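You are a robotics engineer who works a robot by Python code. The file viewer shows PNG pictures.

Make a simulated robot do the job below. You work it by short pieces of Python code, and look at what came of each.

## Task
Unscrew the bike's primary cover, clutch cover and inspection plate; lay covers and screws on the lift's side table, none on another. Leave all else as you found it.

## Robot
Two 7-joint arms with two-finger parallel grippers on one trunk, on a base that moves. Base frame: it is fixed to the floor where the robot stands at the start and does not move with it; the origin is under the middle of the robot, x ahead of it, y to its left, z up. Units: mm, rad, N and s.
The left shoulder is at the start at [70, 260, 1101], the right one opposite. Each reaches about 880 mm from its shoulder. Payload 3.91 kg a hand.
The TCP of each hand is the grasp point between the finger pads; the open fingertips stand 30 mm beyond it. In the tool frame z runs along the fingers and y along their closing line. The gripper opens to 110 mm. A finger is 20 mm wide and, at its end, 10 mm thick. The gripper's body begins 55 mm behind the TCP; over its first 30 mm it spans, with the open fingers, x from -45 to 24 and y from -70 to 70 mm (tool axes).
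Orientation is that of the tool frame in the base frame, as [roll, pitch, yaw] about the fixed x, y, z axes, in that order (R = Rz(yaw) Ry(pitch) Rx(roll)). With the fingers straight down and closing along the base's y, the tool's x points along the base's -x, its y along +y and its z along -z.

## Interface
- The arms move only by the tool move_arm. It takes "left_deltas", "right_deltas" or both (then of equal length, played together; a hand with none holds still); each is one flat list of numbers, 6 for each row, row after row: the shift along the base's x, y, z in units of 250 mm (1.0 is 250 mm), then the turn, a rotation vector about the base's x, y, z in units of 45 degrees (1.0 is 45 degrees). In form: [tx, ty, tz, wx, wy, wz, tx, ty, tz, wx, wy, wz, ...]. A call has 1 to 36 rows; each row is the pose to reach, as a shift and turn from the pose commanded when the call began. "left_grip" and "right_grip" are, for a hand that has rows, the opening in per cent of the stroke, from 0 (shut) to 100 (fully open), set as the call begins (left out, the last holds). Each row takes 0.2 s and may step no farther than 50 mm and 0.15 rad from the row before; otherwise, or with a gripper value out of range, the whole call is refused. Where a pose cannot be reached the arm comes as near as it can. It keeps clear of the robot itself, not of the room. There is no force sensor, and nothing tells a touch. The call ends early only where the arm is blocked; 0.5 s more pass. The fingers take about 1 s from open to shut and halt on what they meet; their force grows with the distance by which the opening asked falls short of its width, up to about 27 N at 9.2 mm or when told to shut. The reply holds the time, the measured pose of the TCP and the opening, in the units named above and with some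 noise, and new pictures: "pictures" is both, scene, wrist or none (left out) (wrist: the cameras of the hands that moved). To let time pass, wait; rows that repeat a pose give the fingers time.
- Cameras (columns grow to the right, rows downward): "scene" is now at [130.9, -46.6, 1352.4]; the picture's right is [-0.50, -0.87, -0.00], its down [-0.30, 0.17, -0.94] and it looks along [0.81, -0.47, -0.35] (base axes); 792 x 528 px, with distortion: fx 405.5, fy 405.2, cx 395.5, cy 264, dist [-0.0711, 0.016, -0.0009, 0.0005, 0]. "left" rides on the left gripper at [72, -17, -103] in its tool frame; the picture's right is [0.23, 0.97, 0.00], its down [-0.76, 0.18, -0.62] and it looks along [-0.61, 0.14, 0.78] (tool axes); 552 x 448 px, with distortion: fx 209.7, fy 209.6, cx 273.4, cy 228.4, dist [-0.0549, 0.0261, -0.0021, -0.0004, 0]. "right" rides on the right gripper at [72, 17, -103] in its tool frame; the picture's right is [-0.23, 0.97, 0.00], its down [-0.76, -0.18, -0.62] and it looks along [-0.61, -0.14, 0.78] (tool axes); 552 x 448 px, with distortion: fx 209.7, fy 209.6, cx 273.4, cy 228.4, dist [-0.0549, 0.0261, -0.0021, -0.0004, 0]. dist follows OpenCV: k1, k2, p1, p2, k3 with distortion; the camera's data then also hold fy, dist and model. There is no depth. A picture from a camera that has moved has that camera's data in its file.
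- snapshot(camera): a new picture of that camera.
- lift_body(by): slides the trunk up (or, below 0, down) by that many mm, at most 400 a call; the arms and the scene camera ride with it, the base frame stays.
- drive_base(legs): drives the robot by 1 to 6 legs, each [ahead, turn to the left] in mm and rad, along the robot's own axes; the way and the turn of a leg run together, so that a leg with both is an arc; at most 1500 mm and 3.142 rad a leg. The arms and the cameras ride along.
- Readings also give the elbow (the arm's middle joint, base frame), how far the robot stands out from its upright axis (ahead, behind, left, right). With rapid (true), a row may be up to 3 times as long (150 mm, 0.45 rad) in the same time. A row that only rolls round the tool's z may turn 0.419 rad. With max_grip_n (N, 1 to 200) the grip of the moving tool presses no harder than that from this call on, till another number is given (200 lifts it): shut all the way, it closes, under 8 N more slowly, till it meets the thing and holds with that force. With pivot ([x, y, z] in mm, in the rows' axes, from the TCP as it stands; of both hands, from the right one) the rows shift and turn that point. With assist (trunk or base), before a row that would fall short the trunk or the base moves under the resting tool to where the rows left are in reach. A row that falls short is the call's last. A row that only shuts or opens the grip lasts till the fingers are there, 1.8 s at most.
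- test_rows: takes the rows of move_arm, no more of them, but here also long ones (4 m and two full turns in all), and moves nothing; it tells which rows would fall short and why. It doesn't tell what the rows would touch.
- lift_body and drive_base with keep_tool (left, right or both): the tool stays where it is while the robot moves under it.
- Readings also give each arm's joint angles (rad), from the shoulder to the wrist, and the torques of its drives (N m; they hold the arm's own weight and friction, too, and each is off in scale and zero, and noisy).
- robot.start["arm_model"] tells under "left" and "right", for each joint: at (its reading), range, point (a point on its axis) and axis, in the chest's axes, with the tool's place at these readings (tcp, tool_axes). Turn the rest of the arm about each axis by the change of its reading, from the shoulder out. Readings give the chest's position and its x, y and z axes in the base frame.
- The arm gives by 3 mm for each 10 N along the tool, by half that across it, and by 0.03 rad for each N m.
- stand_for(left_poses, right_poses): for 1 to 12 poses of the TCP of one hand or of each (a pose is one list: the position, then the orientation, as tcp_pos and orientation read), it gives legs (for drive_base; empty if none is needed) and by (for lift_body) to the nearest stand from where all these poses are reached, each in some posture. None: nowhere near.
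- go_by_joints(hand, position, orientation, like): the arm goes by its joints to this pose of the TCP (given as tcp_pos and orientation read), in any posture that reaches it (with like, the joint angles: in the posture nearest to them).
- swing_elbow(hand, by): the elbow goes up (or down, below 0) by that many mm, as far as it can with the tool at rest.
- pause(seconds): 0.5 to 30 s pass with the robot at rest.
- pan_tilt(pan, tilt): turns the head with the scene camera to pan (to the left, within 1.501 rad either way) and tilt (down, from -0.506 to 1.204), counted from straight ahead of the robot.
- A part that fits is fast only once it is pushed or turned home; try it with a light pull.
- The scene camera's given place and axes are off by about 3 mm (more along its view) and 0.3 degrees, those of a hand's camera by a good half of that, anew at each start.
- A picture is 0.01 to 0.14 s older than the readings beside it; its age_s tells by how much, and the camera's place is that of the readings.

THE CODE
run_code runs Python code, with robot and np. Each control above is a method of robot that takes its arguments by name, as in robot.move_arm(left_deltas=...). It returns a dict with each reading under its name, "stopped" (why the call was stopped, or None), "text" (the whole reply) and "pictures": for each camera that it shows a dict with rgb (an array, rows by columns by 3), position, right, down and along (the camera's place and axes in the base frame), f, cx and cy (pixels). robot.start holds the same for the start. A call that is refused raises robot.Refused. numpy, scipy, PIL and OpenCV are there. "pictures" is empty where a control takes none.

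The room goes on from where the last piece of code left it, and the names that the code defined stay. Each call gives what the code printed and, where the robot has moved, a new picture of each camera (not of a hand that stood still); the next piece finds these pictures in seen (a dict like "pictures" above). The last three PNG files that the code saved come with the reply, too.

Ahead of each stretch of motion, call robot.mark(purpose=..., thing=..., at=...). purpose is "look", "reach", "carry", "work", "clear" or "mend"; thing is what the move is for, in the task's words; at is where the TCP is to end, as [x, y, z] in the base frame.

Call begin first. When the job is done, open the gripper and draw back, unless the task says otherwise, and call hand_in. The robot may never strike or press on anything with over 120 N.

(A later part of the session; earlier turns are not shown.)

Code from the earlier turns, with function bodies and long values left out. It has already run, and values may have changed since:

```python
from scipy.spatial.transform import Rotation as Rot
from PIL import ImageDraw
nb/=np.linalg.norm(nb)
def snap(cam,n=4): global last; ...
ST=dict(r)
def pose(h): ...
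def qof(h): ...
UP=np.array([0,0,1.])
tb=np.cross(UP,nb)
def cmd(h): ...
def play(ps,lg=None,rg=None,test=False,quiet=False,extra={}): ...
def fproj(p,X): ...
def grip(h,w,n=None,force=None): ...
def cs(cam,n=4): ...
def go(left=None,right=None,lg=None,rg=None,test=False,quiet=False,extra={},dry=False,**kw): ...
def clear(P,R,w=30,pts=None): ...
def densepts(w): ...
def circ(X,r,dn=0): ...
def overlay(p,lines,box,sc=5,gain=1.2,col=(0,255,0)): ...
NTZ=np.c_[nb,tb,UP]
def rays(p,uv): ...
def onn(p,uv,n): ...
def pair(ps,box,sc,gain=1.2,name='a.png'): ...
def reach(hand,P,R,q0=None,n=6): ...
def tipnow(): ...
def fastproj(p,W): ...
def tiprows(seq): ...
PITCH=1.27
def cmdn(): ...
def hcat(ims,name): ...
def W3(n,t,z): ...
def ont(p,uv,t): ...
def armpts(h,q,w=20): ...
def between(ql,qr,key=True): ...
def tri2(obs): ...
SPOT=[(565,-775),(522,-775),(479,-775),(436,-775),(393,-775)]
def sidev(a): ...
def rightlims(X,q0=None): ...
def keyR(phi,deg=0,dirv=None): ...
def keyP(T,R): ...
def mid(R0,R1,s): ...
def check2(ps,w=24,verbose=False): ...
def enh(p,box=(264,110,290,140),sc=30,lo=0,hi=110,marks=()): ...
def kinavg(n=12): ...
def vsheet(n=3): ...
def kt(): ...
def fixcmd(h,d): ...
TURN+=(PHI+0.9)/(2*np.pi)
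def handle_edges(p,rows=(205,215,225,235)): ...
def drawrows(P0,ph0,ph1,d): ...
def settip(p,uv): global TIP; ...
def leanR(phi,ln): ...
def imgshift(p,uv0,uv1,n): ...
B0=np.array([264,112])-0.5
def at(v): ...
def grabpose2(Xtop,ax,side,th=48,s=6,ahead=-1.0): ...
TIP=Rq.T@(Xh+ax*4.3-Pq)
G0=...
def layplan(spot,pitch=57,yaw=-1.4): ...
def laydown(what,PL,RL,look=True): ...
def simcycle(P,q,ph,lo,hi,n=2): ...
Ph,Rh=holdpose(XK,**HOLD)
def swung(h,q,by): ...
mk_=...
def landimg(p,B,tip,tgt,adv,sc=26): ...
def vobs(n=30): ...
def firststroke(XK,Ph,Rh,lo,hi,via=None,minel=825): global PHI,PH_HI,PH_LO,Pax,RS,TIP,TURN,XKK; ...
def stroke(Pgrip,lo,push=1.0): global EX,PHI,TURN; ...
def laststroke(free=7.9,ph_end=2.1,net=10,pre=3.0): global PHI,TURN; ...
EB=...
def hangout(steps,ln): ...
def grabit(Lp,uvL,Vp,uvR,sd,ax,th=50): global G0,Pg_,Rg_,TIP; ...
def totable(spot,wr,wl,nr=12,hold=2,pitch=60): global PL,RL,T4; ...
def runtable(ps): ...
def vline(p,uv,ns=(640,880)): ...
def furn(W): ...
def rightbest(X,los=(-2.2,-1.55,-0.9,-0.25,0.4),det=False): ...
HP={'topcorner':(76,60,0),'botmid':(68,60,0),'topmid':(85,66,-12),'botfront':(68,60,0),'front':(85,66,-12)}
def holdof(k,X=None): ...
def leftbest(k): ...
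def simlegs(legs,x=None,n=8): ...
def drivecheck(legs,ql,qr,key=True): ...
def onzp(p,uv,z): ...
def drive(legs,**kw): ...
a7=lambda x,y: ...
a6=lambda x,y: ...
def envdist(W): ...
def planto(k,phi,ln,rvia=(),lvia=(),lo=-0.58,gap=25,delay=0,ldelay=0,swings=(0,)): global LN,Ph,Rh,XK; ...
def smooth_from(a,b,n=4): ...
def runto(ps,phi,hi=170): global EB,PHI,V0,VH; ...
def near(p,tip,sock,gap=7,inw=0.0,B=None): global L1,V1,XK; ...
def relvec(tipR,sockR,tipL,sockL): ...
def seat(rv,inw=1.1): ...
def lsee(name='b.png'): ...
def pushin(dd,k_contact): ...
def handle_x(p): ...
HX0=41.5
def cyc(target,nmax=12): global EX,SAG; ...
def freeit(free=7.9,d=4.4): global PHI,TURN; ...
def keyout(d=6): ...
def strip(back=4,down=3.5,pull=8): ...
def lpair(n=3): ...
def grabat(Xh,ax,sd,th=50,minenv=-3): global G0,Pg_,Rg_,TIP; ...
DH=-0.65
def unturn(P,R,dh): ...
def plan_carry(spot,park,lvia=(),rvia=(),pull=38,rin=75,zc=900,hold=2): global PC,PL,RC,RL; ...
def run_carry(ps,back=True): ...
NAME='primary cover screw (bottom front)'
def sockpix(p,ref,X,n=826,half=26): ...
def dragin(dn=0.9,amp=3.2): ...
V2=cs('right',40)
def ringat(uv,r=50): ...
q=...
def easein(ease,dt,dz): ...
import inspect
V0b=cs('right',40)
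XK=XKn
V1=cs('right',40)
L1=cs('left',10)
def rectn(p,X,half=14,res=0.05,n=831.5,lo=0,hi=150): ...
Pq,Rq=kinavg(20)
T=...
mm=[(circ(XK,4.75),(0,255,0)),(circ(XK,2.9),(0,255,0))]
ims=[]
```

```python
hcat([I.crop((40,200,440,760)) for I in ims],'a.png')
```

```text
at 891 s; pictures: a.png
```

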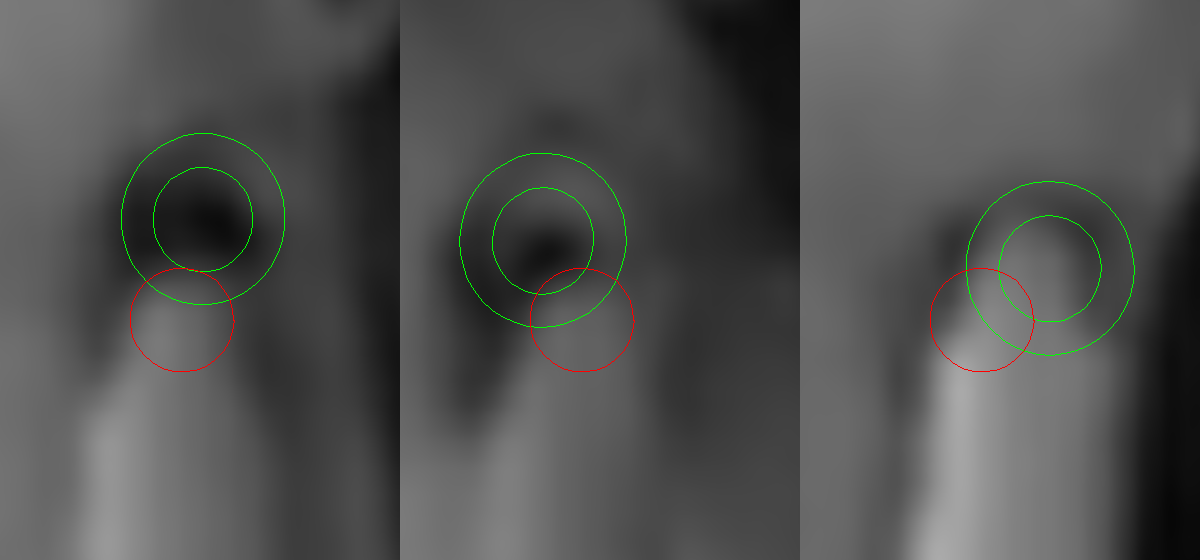

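```python
landimg(V1,B0,(222,520),(204,475),5.2)
VH=[]; p,k=vobs(40); V2=p
I=enh(p,marks=mm,**EB); ImageDraw.Draw(I).line(ringat(np.array([222,520]),52),fill=(255,0,0))
L2=cs('left',8); u,v=fproj(L1,XK)[0]; bx=(int(u)-22,int(v)-14,int(u)+22,int(v)+30)
hcat([enh(p,**EB).crop((40,200,440,760)),I.crop((40,200,440,760)),overlay(L2,[],bx,13,gain=2.0)],'a.png')
```

```text
kin [0.3 1.5 1.5] cmd [-0.4  4.2  1.8]
at 892 s; pictures: scene, right, a.png
```

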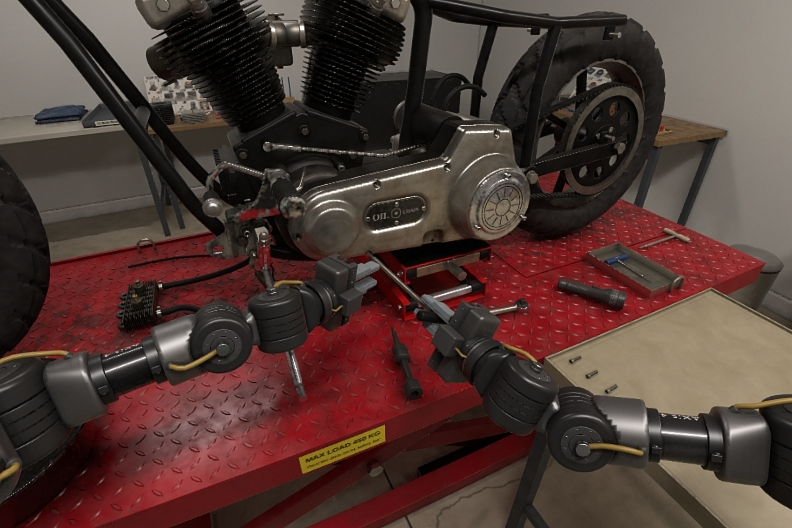

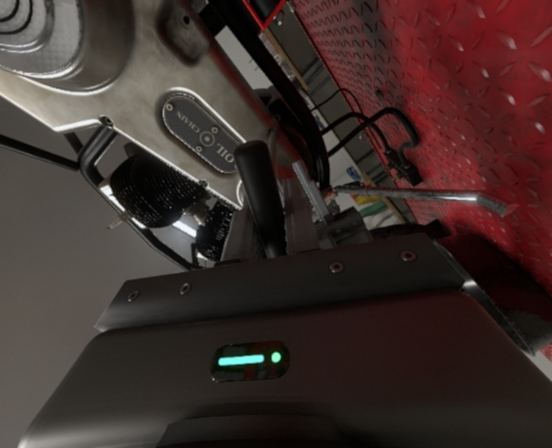

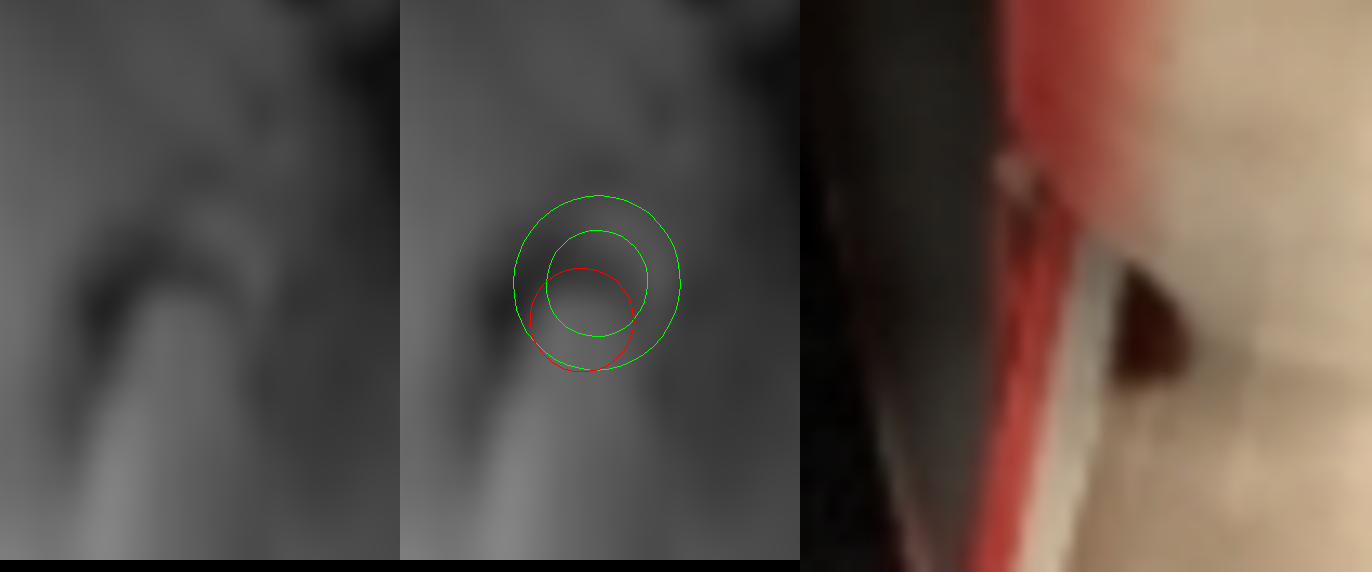

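```python
CAMT=dict(right=(np.array([72,17,-103.]),np.array([[-0.23,0.97,0],[-0.76,-0.18,-0.62],[-0.61,-0.14,0.78]])))
def tipof(p,uv=None,L=325.):
    """tip from the picture's own averaged pose: along the ray of pixel uv, at the key's length"""
    uv=B0+np.array([222,520])/26 if uv is None else uv
    r_=rays(p,np.array([uv],float))[0]; A=np.array([p['right'],p['down'],p['along']]); z=A.T@CAMT['right'][1][:,2]; z/=np.linalg.norm(z)
    return np.array(p['position'])+r_*L/(r_@z)
print('old landing',((tipof(q,B0+np.array([275,490])/26)-XK)@NTZ).round(2))
for nm,p_ in(('V0b',V0b),('V1',V1),('now',V2)): print(nm,((tipof(p_)-XK)@NTZ).round(2))
a=[]
for p_ in(V0b,V1,V2): a.append(enh(p_,box=(262,120,284,150),sc=22,lo=10,hi=140))
hcat(a,'a.png')
```

```text
old landing [-4.73 -0.18  0.82]
V0b [-14.19   0.52   1.69]
V1 [-8.33  2.43 -0.  ]
now [-5.27 -0.59  1.11]
at 892 s; pictures: a.png
```

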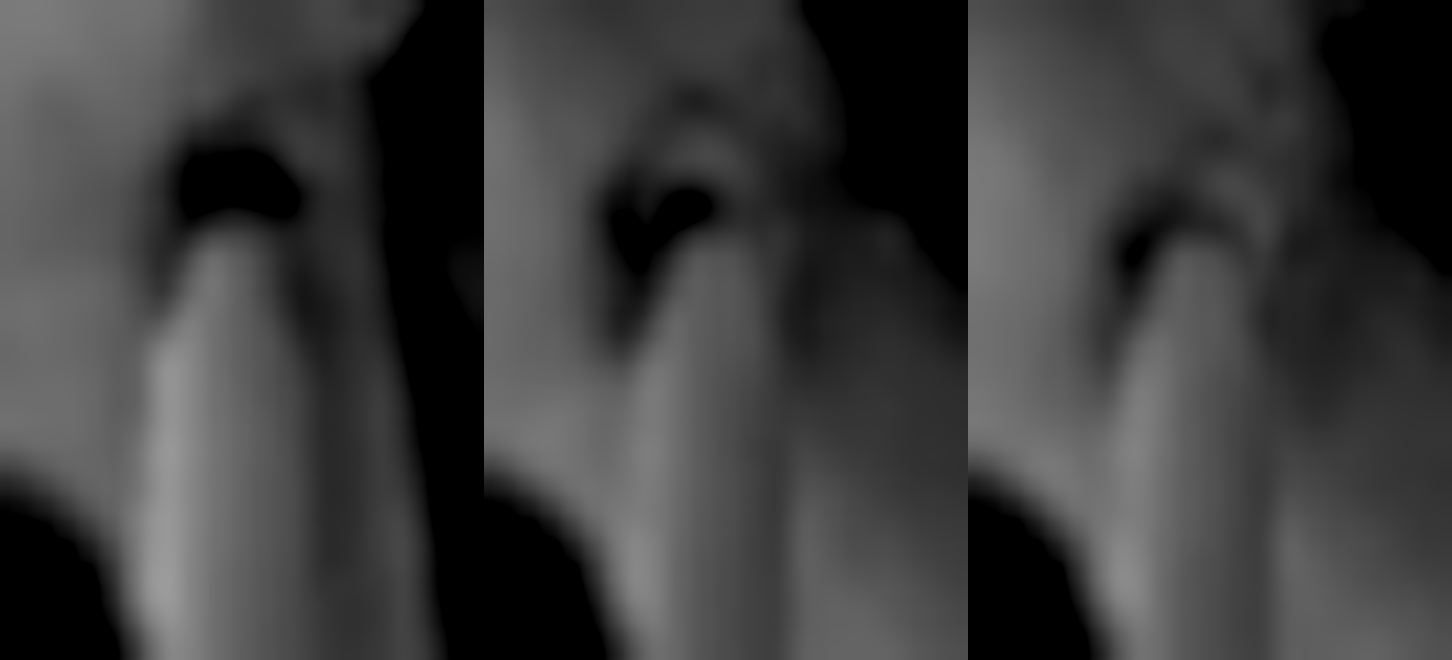

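```python
TIP=pose('right')[1].T@(tipof(V2,L=328.8)-pose('right')[0]); TIP[2]=222
def vob2(n=40,**k):
    p=cs('right',n); k=(tipof(p,L=328.8)-XK)@NTZ; print('cam tip',k.round(1),'kin n',((kt()-XK)@nb).round(1),'cmd n',((tipnow()-XK)@nb).round(1))
    VH.append(enh(p,box=(263,121,283,143),sc=22,lo=0,hi=140)); return p,k
VH=[enh(V2,box=(263,121,283,143),sc=22,lo=0,hi=140)]
tiprows([([-0.3,0.2,-0.9],0),([0.2,0.2,-1.4],0),([0.8,0.1,-1.4],0)]); p,k=vob2(); vsheet()
```

```text
cam tip [-1.6  1.7 -1.1] kin n -1.9 cmd n 0.4
at 892 s; pictures: scene, a.png
```

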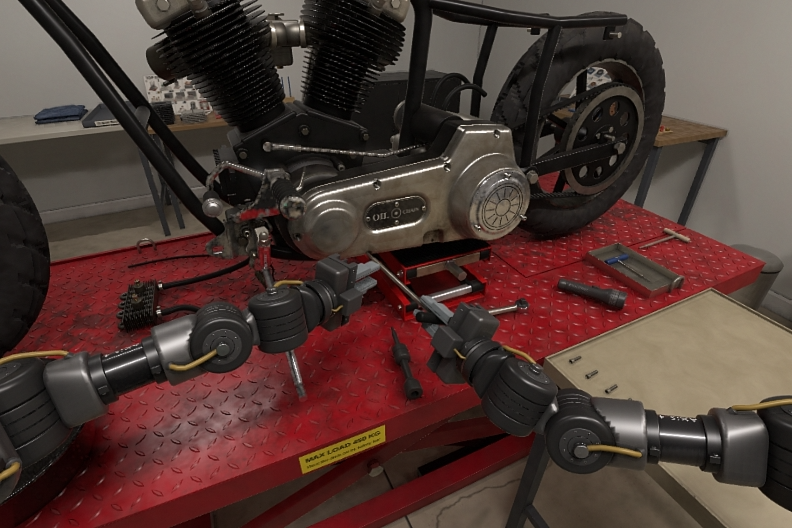

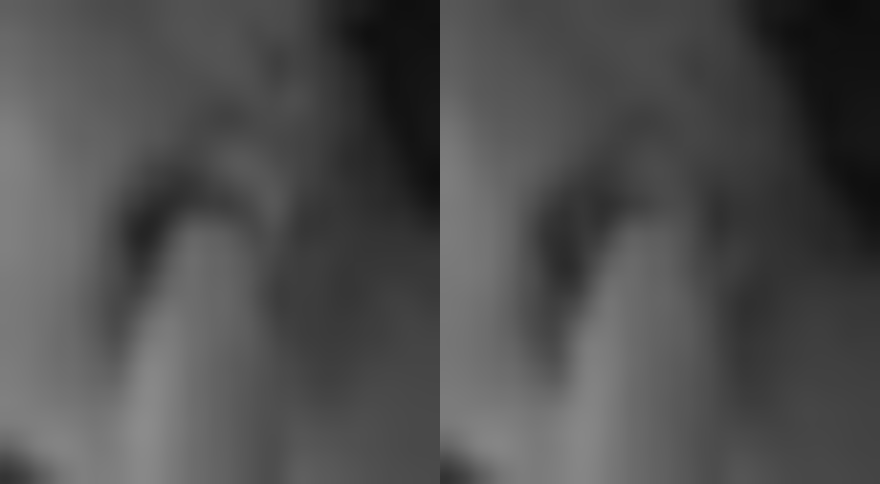

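```python
robot.mark(purpose='work',thing='seat the key in the primary cover screw (bottom front)',at=[float(v) for v in XK-nb*218])
dd=np.array([0,-0.93,-0.36])
tiprows([(dd*1.0+[-0.2,0,0],-0.10),(dd*2.0+[-0.2,0,0],-0.18),(dd*2.7+[0,0,0],-0.05),(dd*3.0+[0.3,0,0],0.08),(dd*3.0+[1.6,0,0],0)]); p,k=vob2(); vsheet()
```

```text
cam tip [-0.9 -0.3 -2.2] kin n -1.4 cmd n 2.0
at 894 s; pictures: scene, right, a.png
```

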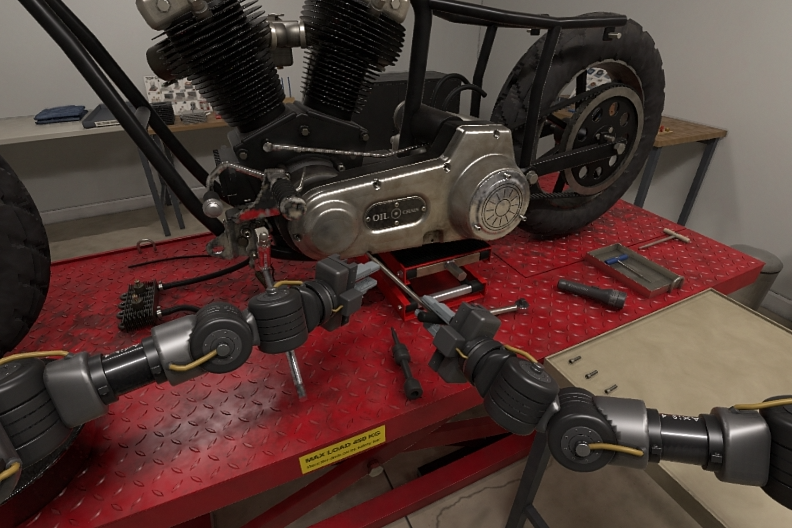

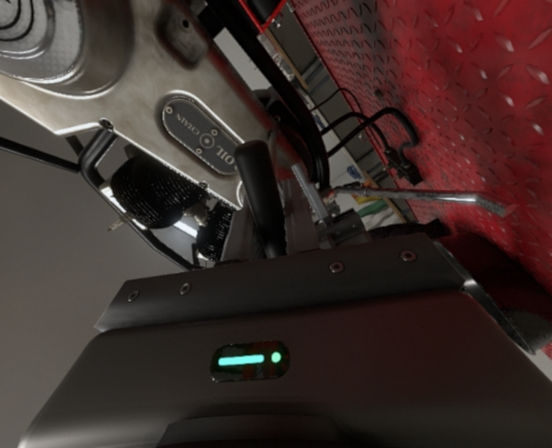

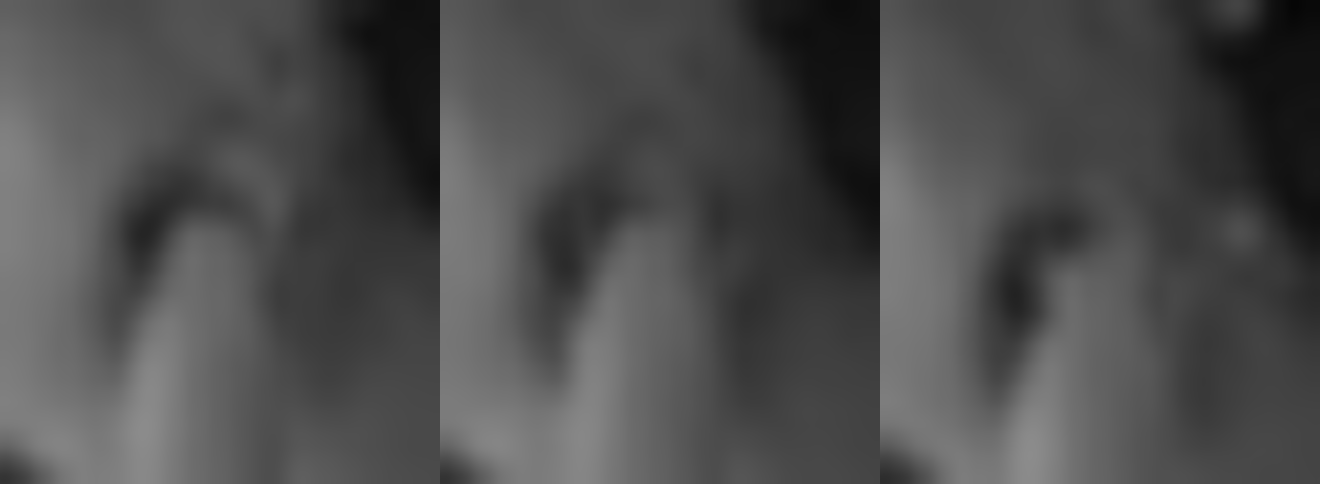

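```python
tiprows([([-2.3,-0.1,0],-0.12),([-2.7,-0.4,0.1],-0.24),([-2.6,-0.6,0.1],-0.08),([-2.4,-0.7,0.1],0.08),([-2.0,-0.7,0.1],0)]); p,k=vob2(); vsheet(); LH=[]; lsee()
```

```text
cam tip [ 0.3 -1.3 -2.3] kin n -0.8 cmd n 0.0
at 895 s; pictures: scene, a.png, b.png
```

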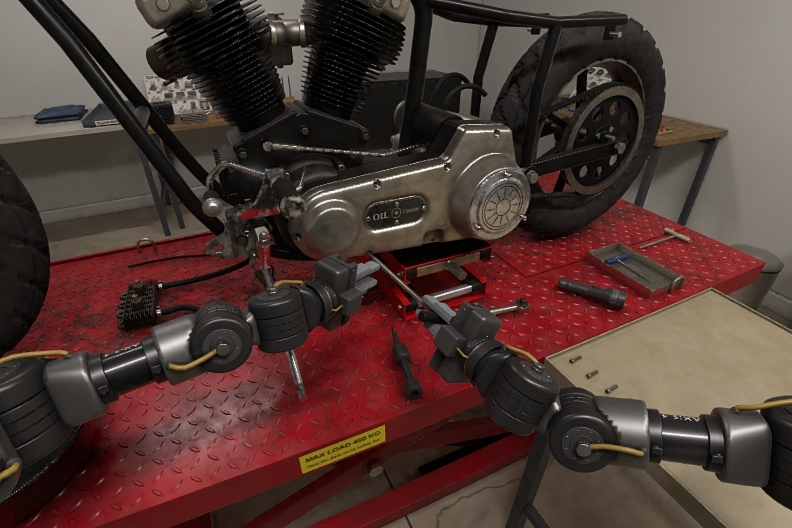

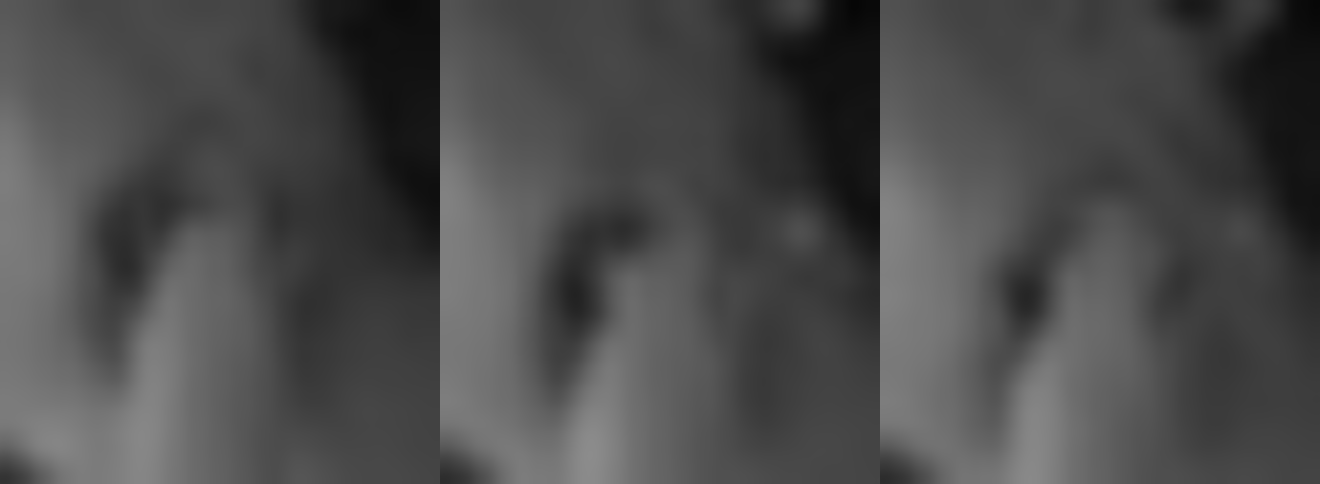

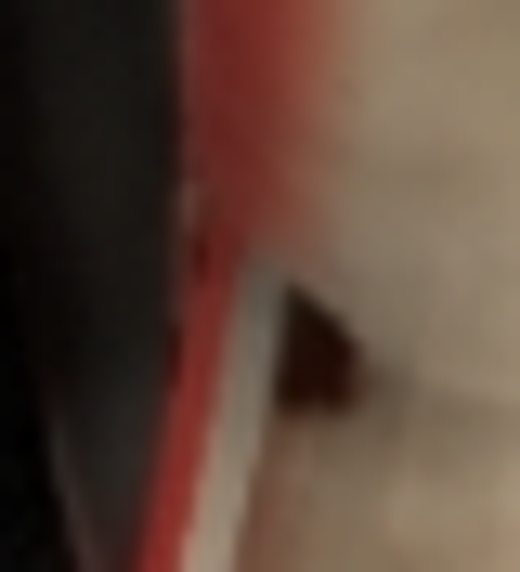

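```python
tiprows([([1.0,0,0],-0.08),([2.2,0.2,0.1],0.06),([3.4,0.4,0.2],0)]); p,k=vob2(); vsheet(); lsee()
```

```text
cam tip [ 2.3 -1.2 -1.2] kin n 3.1 cmd n 3.4
at 896 s; pictures: scene, right, a.png, b.png
```

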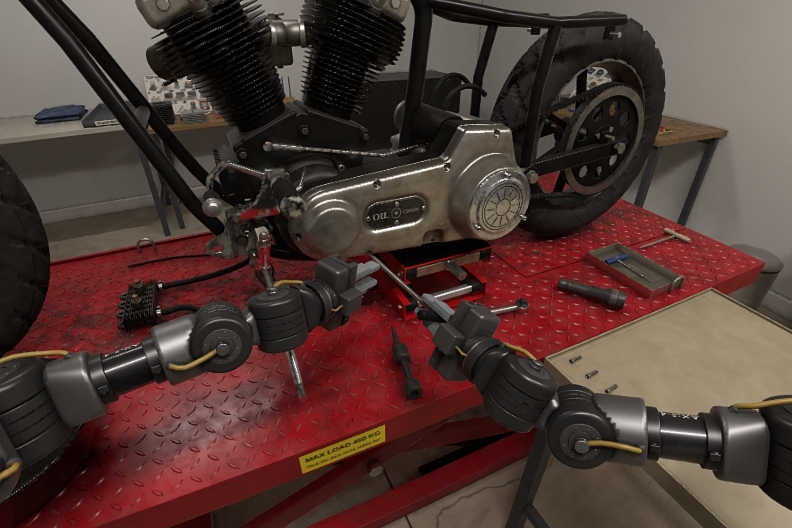

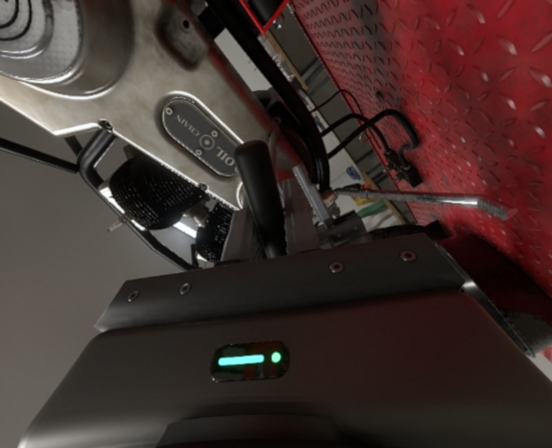

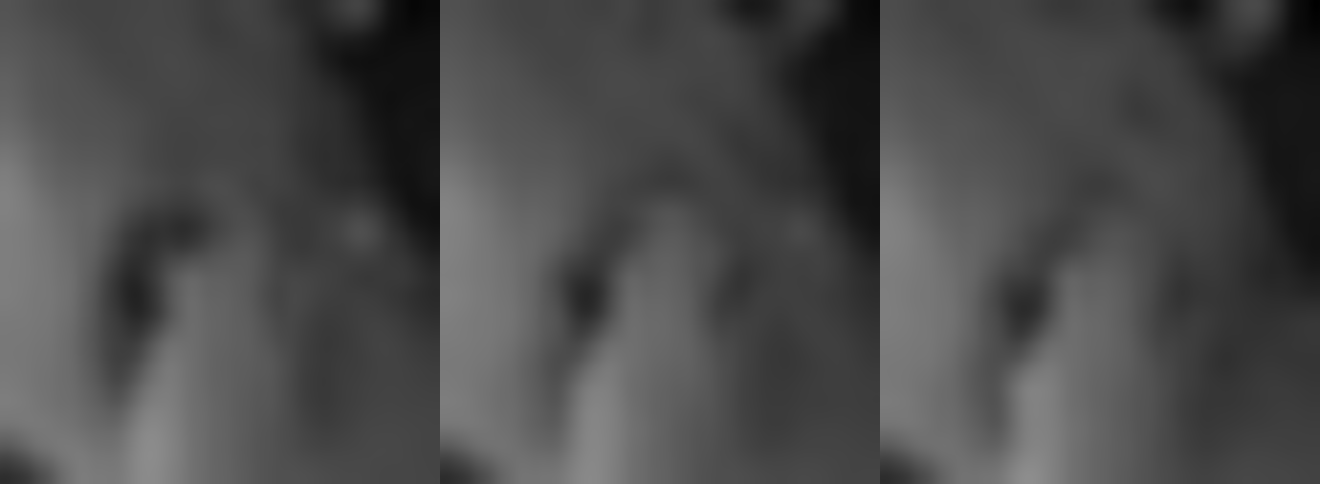

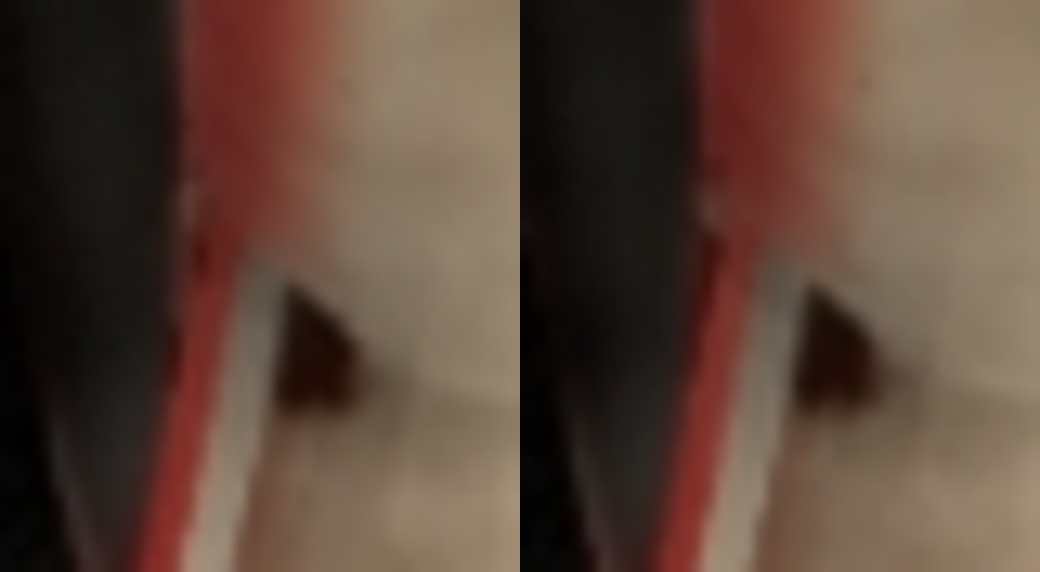

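```python
P,R=cmd('right'); Pq,Rq=pose('right'); print(((P-Pq)@NTZ).round(2),(Rot.from_matrix(R@Rq.T).as_rotvec()@NTZ).round(4),TIP,((tipnow()-XK)@NTZ).round(1),((kt()-XK)@NTZ).round(1))
P,R=cmd('left'); Pq,Rq=pose('left'); print(((P-Pq)@NTZ).round(2),(Rot.from_matrix(R@Rq.T).as_rotvec()@NTZ).round(4))
print(((Ph-XK)@NTZ).round(1),PITCH,HX0)
```

```text
[0.35 1.25 0.89] [ 0.005 -0.004 -0.002] [ -3.871  -4.132 222.   ] [ 3.4  0.3 -0.2] [ 3.1 -0.6 -2.1]
[-2.65  1.51  0.93] [ 0.008 -0.002  0.004]
[-72.    6.3   2.7] 1.27 41.5
at 896 s; pictures: none, as the robot has not moved
```

```python
fixcmd('right',[0,-1.1,-0.8]); fixcmd('left',[2,-1.2,-0.7])
XK=XK+NTZ@np.array([-1.0,-0.5,-0.7]); Ph,Rh=holdof('botfront',XK); Ph=Ph+UP*0.6
ok=firststroke(XK,Ph,Rh,-0.58,5.17,minel=790); print(ok,TURN,ST['left_gripper_width'])
SAGD=tb; SAG=5; EX=0; LS=[cs('left',4)]
if ok: print(cyc(2.4))
LS.append(cs('left',4)); lpair(2)
```

```text
rows 9 {'arms': 44.0, 'key-hand': 3.0, 'left-env': 18.0, 'forearm': 67.0, 'tip-env': -21.0, 'mgL': 0.85, 'mgR': 0.2, 'elbowR': 958.0} qL [ 1.2   0.45 -1.35  1.44 -0.06 -0.43 -0.39] qR [ 1.58  0.25 -2.37  1.8   1.02 -0.97 -2.43]
{'elbow': array([ 168., -551.,  809.]), 'mg': 0.2, 'j7': (np.float64(-2.43), np.float64(2.48))}
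every row is in reach
left t 900.1 pos [ 795.7 -350.   937.9] err [-0.6  1.3 -0. ] rot err [-0.002  0.008 -0.006] w 8.3 q [ 1.2   0.45 -1.34  1.44 -0.06 -0.42 -0.39]
True 0.40017840943192934 8.3
t 909.6 turns 1.4 elbow 791 1048 w 16.0 8.3 j7 2.372 -2.578 mg 0.38 lag [ 2.6  0.5 -1.4] hx 33.0 edge 256.4 sag 1.4
t 919.1 turns 2.4 elbow 795 1048 w 16.2 8.3 j7 2.393 -2.581 mg 0.36 lag [ 2.1  0.8 -0.3] hx 38.25 edge 256.5 sag 0.2
True
at 919 s; pictures: scene, right, left, a.png
```

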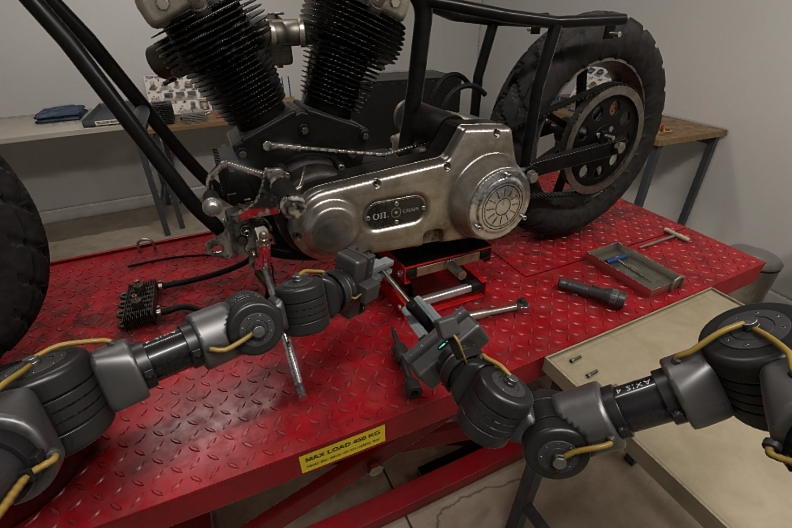

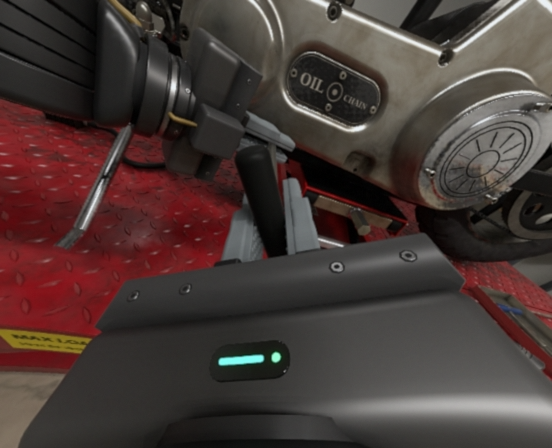

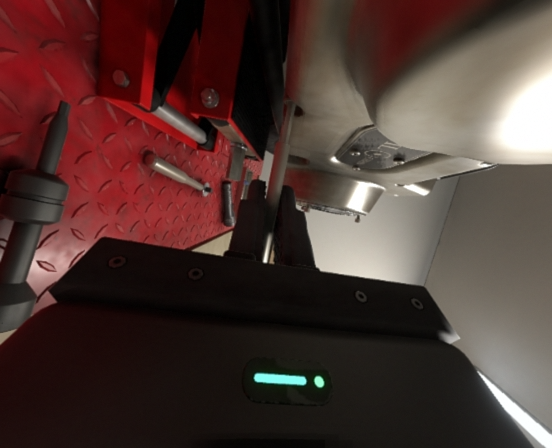

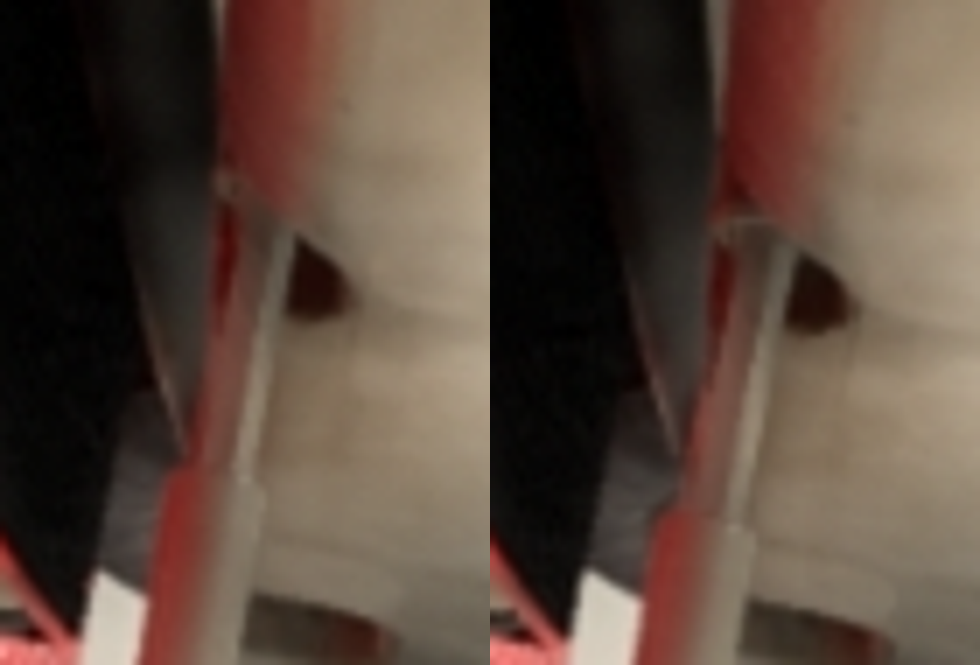

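```python
print(cyc(6.4)); LS.append(cs('left',4)); lpair(3)
```

```text
t 928.3 turns 3.4 elbow 799 1050 w 15.9 8.3 j7 2.41 -2.597 mg 0.35 lag [ 1.5  1.3 -0.7] hx 39.5 edge 256.5 sag -0.5
t 937.7 turns 4.4 elbow 799 1054 w 16.0 8.3 j7 2.423 -2.574 mg 0.34 lag [ 1.3 -0.3  0.6] hx 39.25 edge 256.5 sag -1.3
t 946.9 turns 5.4 elbow 800 1058 w 15.8 8.4 j7 2.443 -2.581 mg 0.33 lag [ 1.4  0.8 -0.8] hx 41.75 edge 256.3 sag -1.0
t 956.0 turns 6.4 elbow 801 1057 w 15.9 8.5 j7 2.457 -2.569 mg 0.32 lag [ 2.  -0.7 -0.1] hx 41.75 edge 256.5 sag -0.6
True
at 956 s; pictures: scene, right, a.png
```

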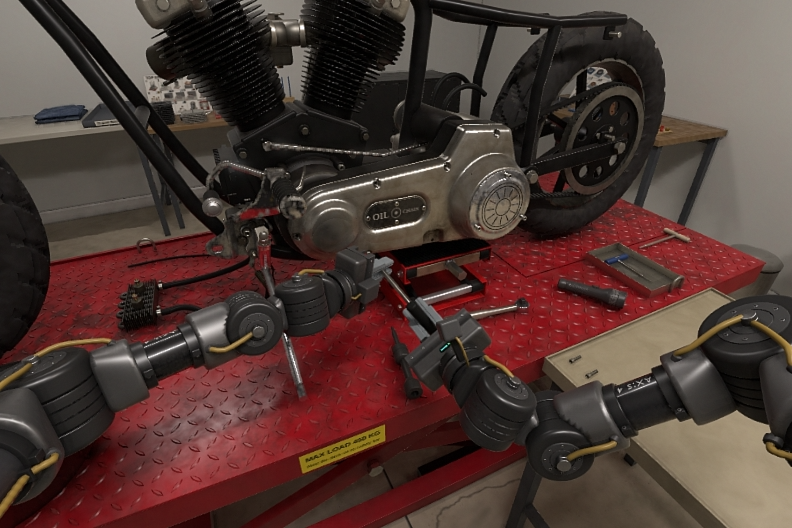

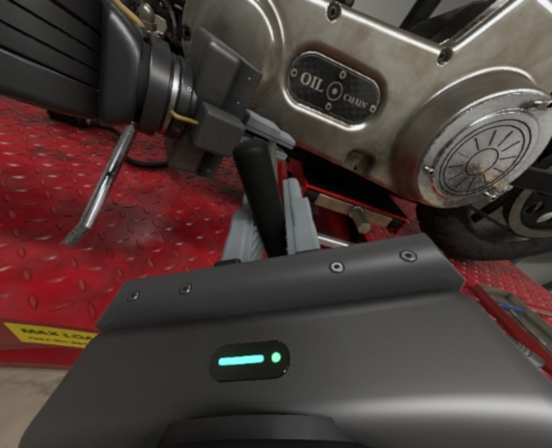

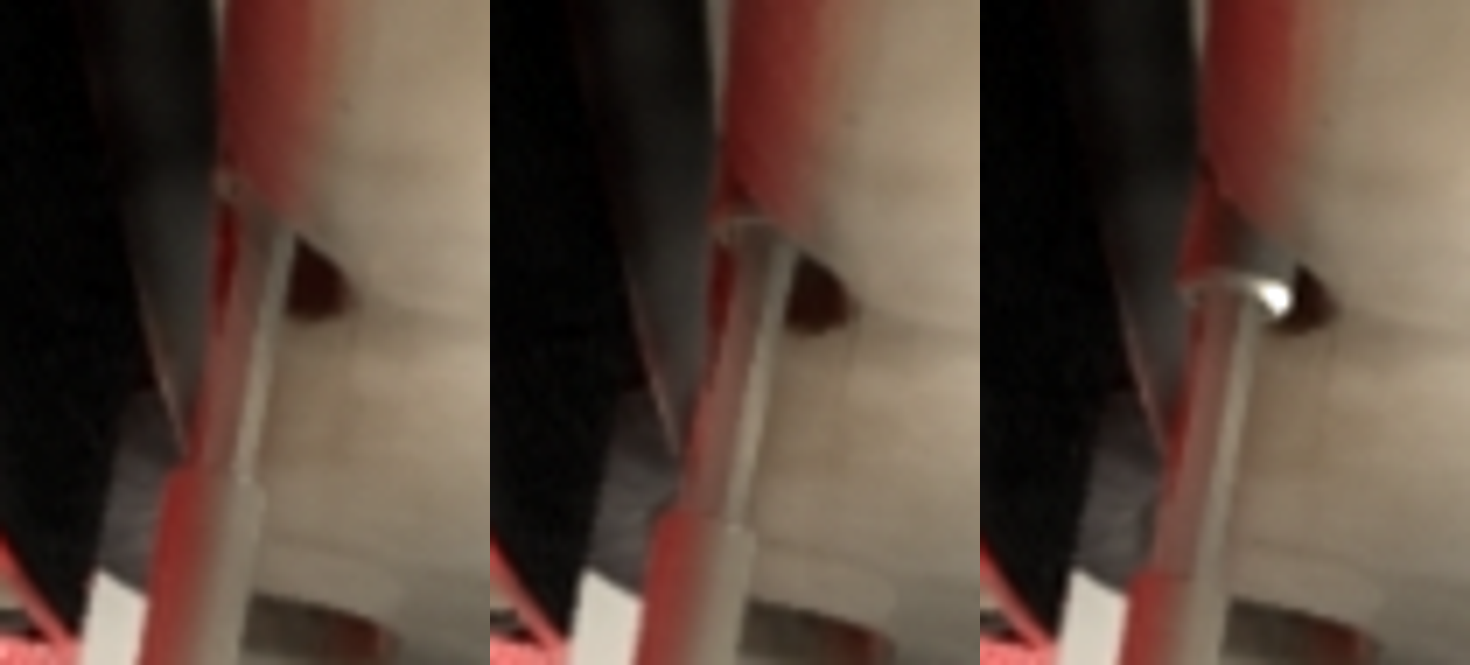

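```python
if cyc(7.4):
    LS.append(cs('left',4))
    print(laststroke(free=7.9,ph_end=2.1,net=10)); LS.append(cs('left',6))
u,v=fproj(LS[0],XKK)[0]; pair(LS[-2:],(int(u)-35,int(v)-20,int(u)+35,int(v)+85),8,gain=1.5); print(int(u)-35,int(v)-20)
```

```text
t 965.3 turns 7.4 elbow 806 1046 w 16.3 8.3 j7 2.466 -2.618 mg 0.37 lag [ 2.2  0.8 -1.2] hx 39.0 edge 256.5 sag -1.5
t 973.1 turns 7.9 elbow 801 904 w 16.1 8.2 j7 2.452 0.164 mg 0.64 lag [ 0.8  0.7 -1.5] drawn cmd 7.04 5.96 tip [-16.   -0.8  -1.9]
True
252 77
at 977 s; pictures: scene, right, a.png
```

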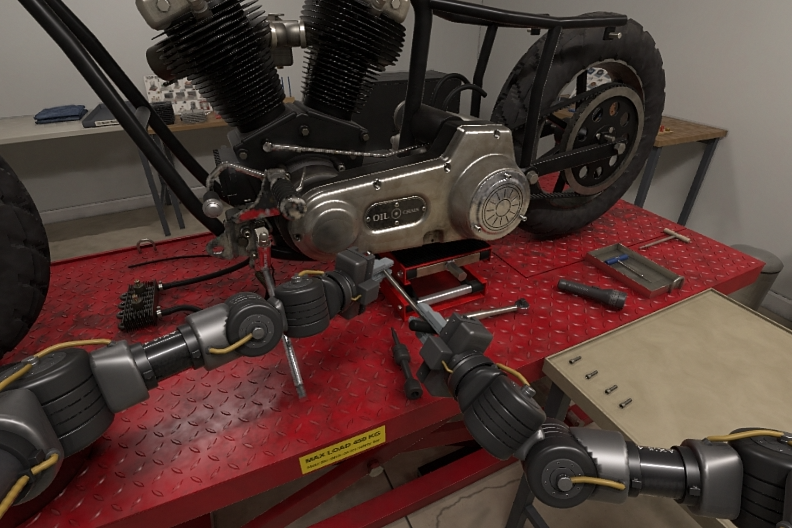

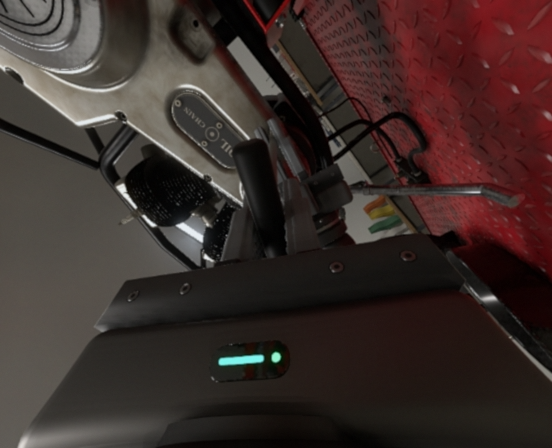

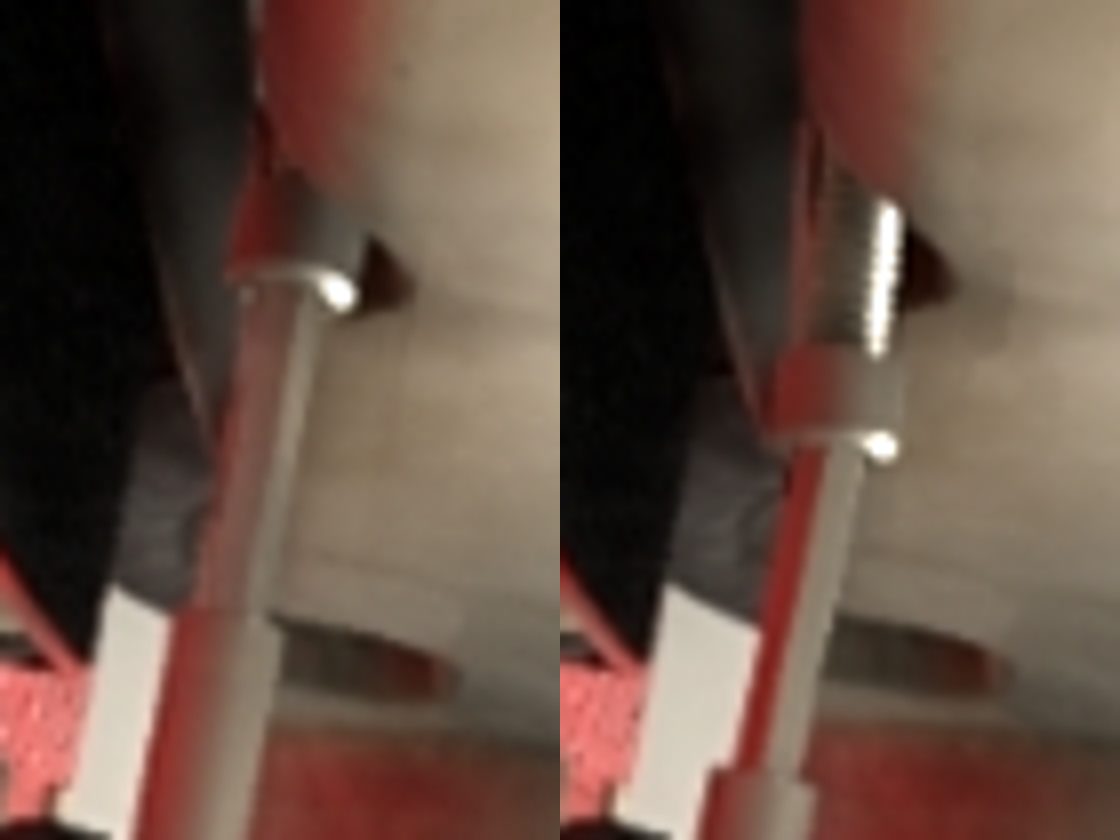

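```python
Xh=ont(LS[-1],np.array([[285.5,132.4]]),XKK@tb); Xh=np.array(Xh).reshape(-1,3)[0]; print((Xh@NTZ).round(1),(XKK@NTZ).round(1),HP)
sd=sidev(HP['botfront'][2])
for th in(45,50,55):
  for sa in(HP['botfront'][2],HP['botfront'][2]-15,HP['botfront'][2]-30):
    Pg_,Rg_=grabpose2(Xh,nb,sidev(sa),th=th,s=6.5,ahead=-0.5); r_=reach('left',Pg_,Rg_,qof('left')); print(th,sa,np.round(clear(Pg_,Rg_,pts=densepts(22))[0],1),r_ if not hasattr(r_,'__len__') else [np.round(x,2) for x in r_])
```

```text
[ 810.6 -433.7  937.7] [ 830.5 -433.7  935.9] {'topcorner': (76, 60, 0), 'botmid': (68, 60, 0), 'topmid': (85, 66, -12), 'botfront': (68, 60, 12), 'front': (85, 66, -12)}
45 12 -2.8 [np.float64(1.19), np.float64(0.4), np.float64(-1.37), np.float64(1.39), np.float64(0.11), np.float64(-0.67), np.float64(-0.49)]
45 -3 -2.8 [np.float64(1.07), np.float64(0.36), np.float64(-1.33), np.float64(1.32), np.float64(0.41), np.float64(-0.5), np.float64(-0.52)]
45 -18 -2.8 [np.float64(0.97), np.float64(0.27), np.float64(-1.28), np.float64(1.19), np.float64(0.62), np.float64(-0.29), np.float64(-0.48)]
50 12 -2.9 [np.float64(1.2), np.float64(0.42), np.float64(-1.35), np.float64(1.38), np.float64(0.03), np.float64(-0.56), np.float64(-0.45)]
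50 -3 -2.9 [np.float64(1.07), np.float64(0.39), np.float64(-1.32), np.float64(1.32), np.float64(0.33), np.float64(-0.39), np.float64(-0.48)]
50 -18 -2.9 [np.float64(0.97), np.float64(0.3), np.float64(-1.26), np.float64(1.18), np.float64(0.56), np.float64(-0.18), np.float64(-0.44)]
55 12 -5.0 [np.float64(1.21), np.float64(0.45), np.float64(-1.34), np.float64(1.36), np.float64(-0.03), np.float64(-0.44), np.float64(-0.41)]
55 -3 -5.0 [np.float64(1.08), np.float64(0.41), np.float64(-1.31), np.float64(1.29), np.float64(0.26), np.float64(-0.28), np.float64(-0.44)]
55 -18 -3.9 [np.float64(0.98), np.float64(0.32), np.float64(-1.26), np.float64(1.15), np.float64(0.5), np.float64(-0.07), np.float64(-0.41)]
at 977 s; pictures: none, as the robot has not moved
```

```python
def grabat2(Xh,ax,sd,th=50,minenv=-3,ahead=-1.8,via=()):
    global TIP,Pg_,Rg_,G0
    ax=ax/np.linalg.norm(ax); Pq,Rq=pose('right'); TIP=Rq.T@(Xh+ax*4.3-Pq); Pg_,Rg_=grabpose2(Xh,ax,sd,th=th,s=6.5,ahead=ahead)
    ps=go(left=list(via)+[(Pg_-nb*10-Rg_[:,2]*2,Rg_),(Pg_,Rg_)],n=6,dry=True); ps['left']=[cmd('left')]*2+ps['left']; c=check2(ps,w=22); print('corner n',((Pg_+Rg_@[10,0,30])@nb).round(1))
    if c[1]>1.5 and c[2]>minenv and c[5]>0.05:
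        robot.mark(purpose='reach',thing=NAME+' on the key',at=[float(v) for v in Pg_])
        play(ps,lg=22,quiet=True); G0=cs('left',5); overlay(G0,[],(210,120,330,240),7,gain=1.3).save('a.png'); return True
    print('NOT MOVED'); return False
print(NAME)
grabat2(Xh-UP*0.3,nb,sidev(8))
```

```text
primary cover screw (bottom front)
rows 8 {'arms': 65.0, 'key-hand': 3.0, 'left-env': -2.0, 'forearm': 54.0, 'tip-env': 1.0, 'mgL': 0.82, 'mgR': 0.6, 'elbowR': 928.0} qL [ 1.16  0.42 -1.35  1.37  0.12 -0.52 -0.46] qR [ 1.04  0.44 -1.57  1.92  0.69 -0.8  -0.26]
corner n 820.6
at 979 s; pictures: scene, left, a.png
```

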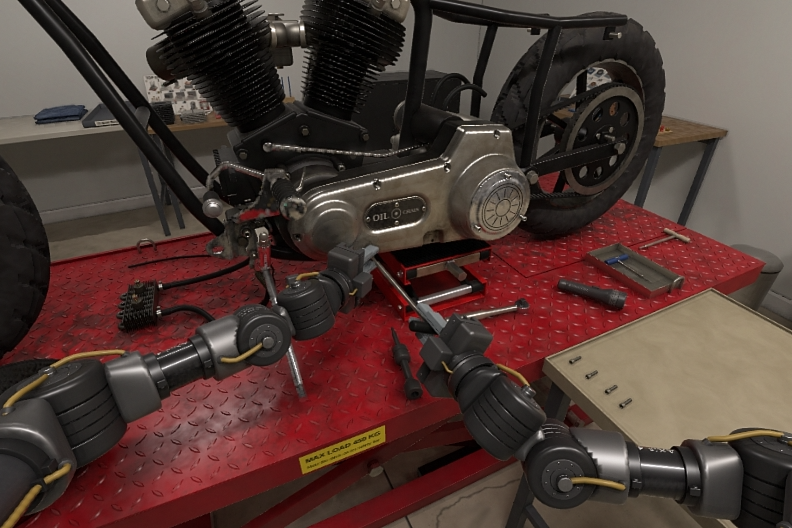

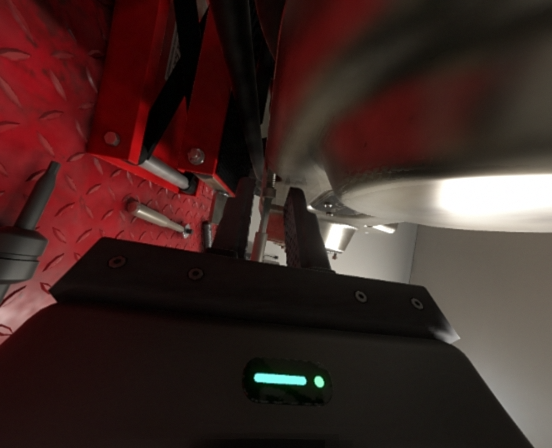

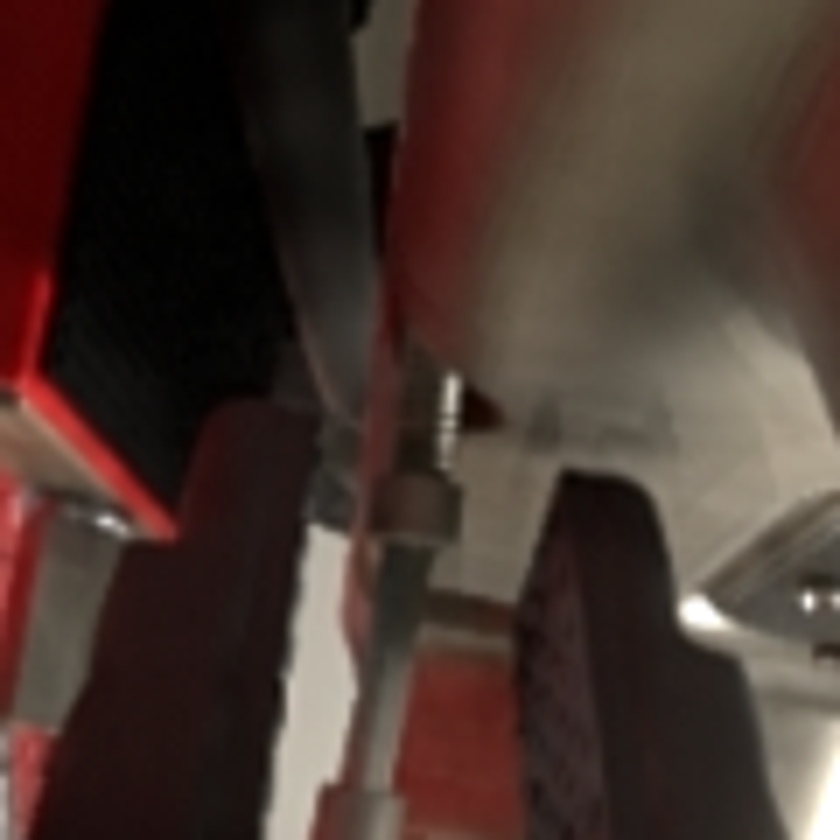

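```python
grip('left',0,force=200); G1=cs('left',5); overlay(G1,[],(210,120,330,240),6,gain=1.3).save('a.png'); print(ST['left_gripper_width'],SPOT,DH)
PARK=keyP(W3(700,-590,1090),leanR(np.pi/3,(-5,0)))
ps=plan_carry(SPOT[4],park=PARK)
```

```text
left t 980.1 pos [ 831.5 -334.8  940.3] err [1.2 2.1 0.4] rot err [-0.004  0.004 -0.003] w 8.4 q [ 1.16  0.42 -1.34  1.37  0.11 -0.52 -0.46]
8.4 [(565, -775), (522, -775), (479, -775), (436, -775), (394, -775), (352, -775)] -0.65
rows 20 {'arms': 87.0, 'key-hand': -1.0, 'left-env': -2.0, 'forearm': 54.0, 'tip-env': 6.0, 'mgL': 0.26, 'mgR': 0.25, 'elbowR': 903.0} qL [ 1.68  0.2  -1.65  1.49 -1.2  -0.31 -0.68] qR [ 1.6   1.11 -1.68  2.19  0.09 -0.52 -0.57]
late env (45.4, 'peg') late key 24
end n,t [  50. -127.] hd -1.036 arm clearance 83.0 base centre to furniture 550.0
at 980 s; pictures: scene, left, a.png
```

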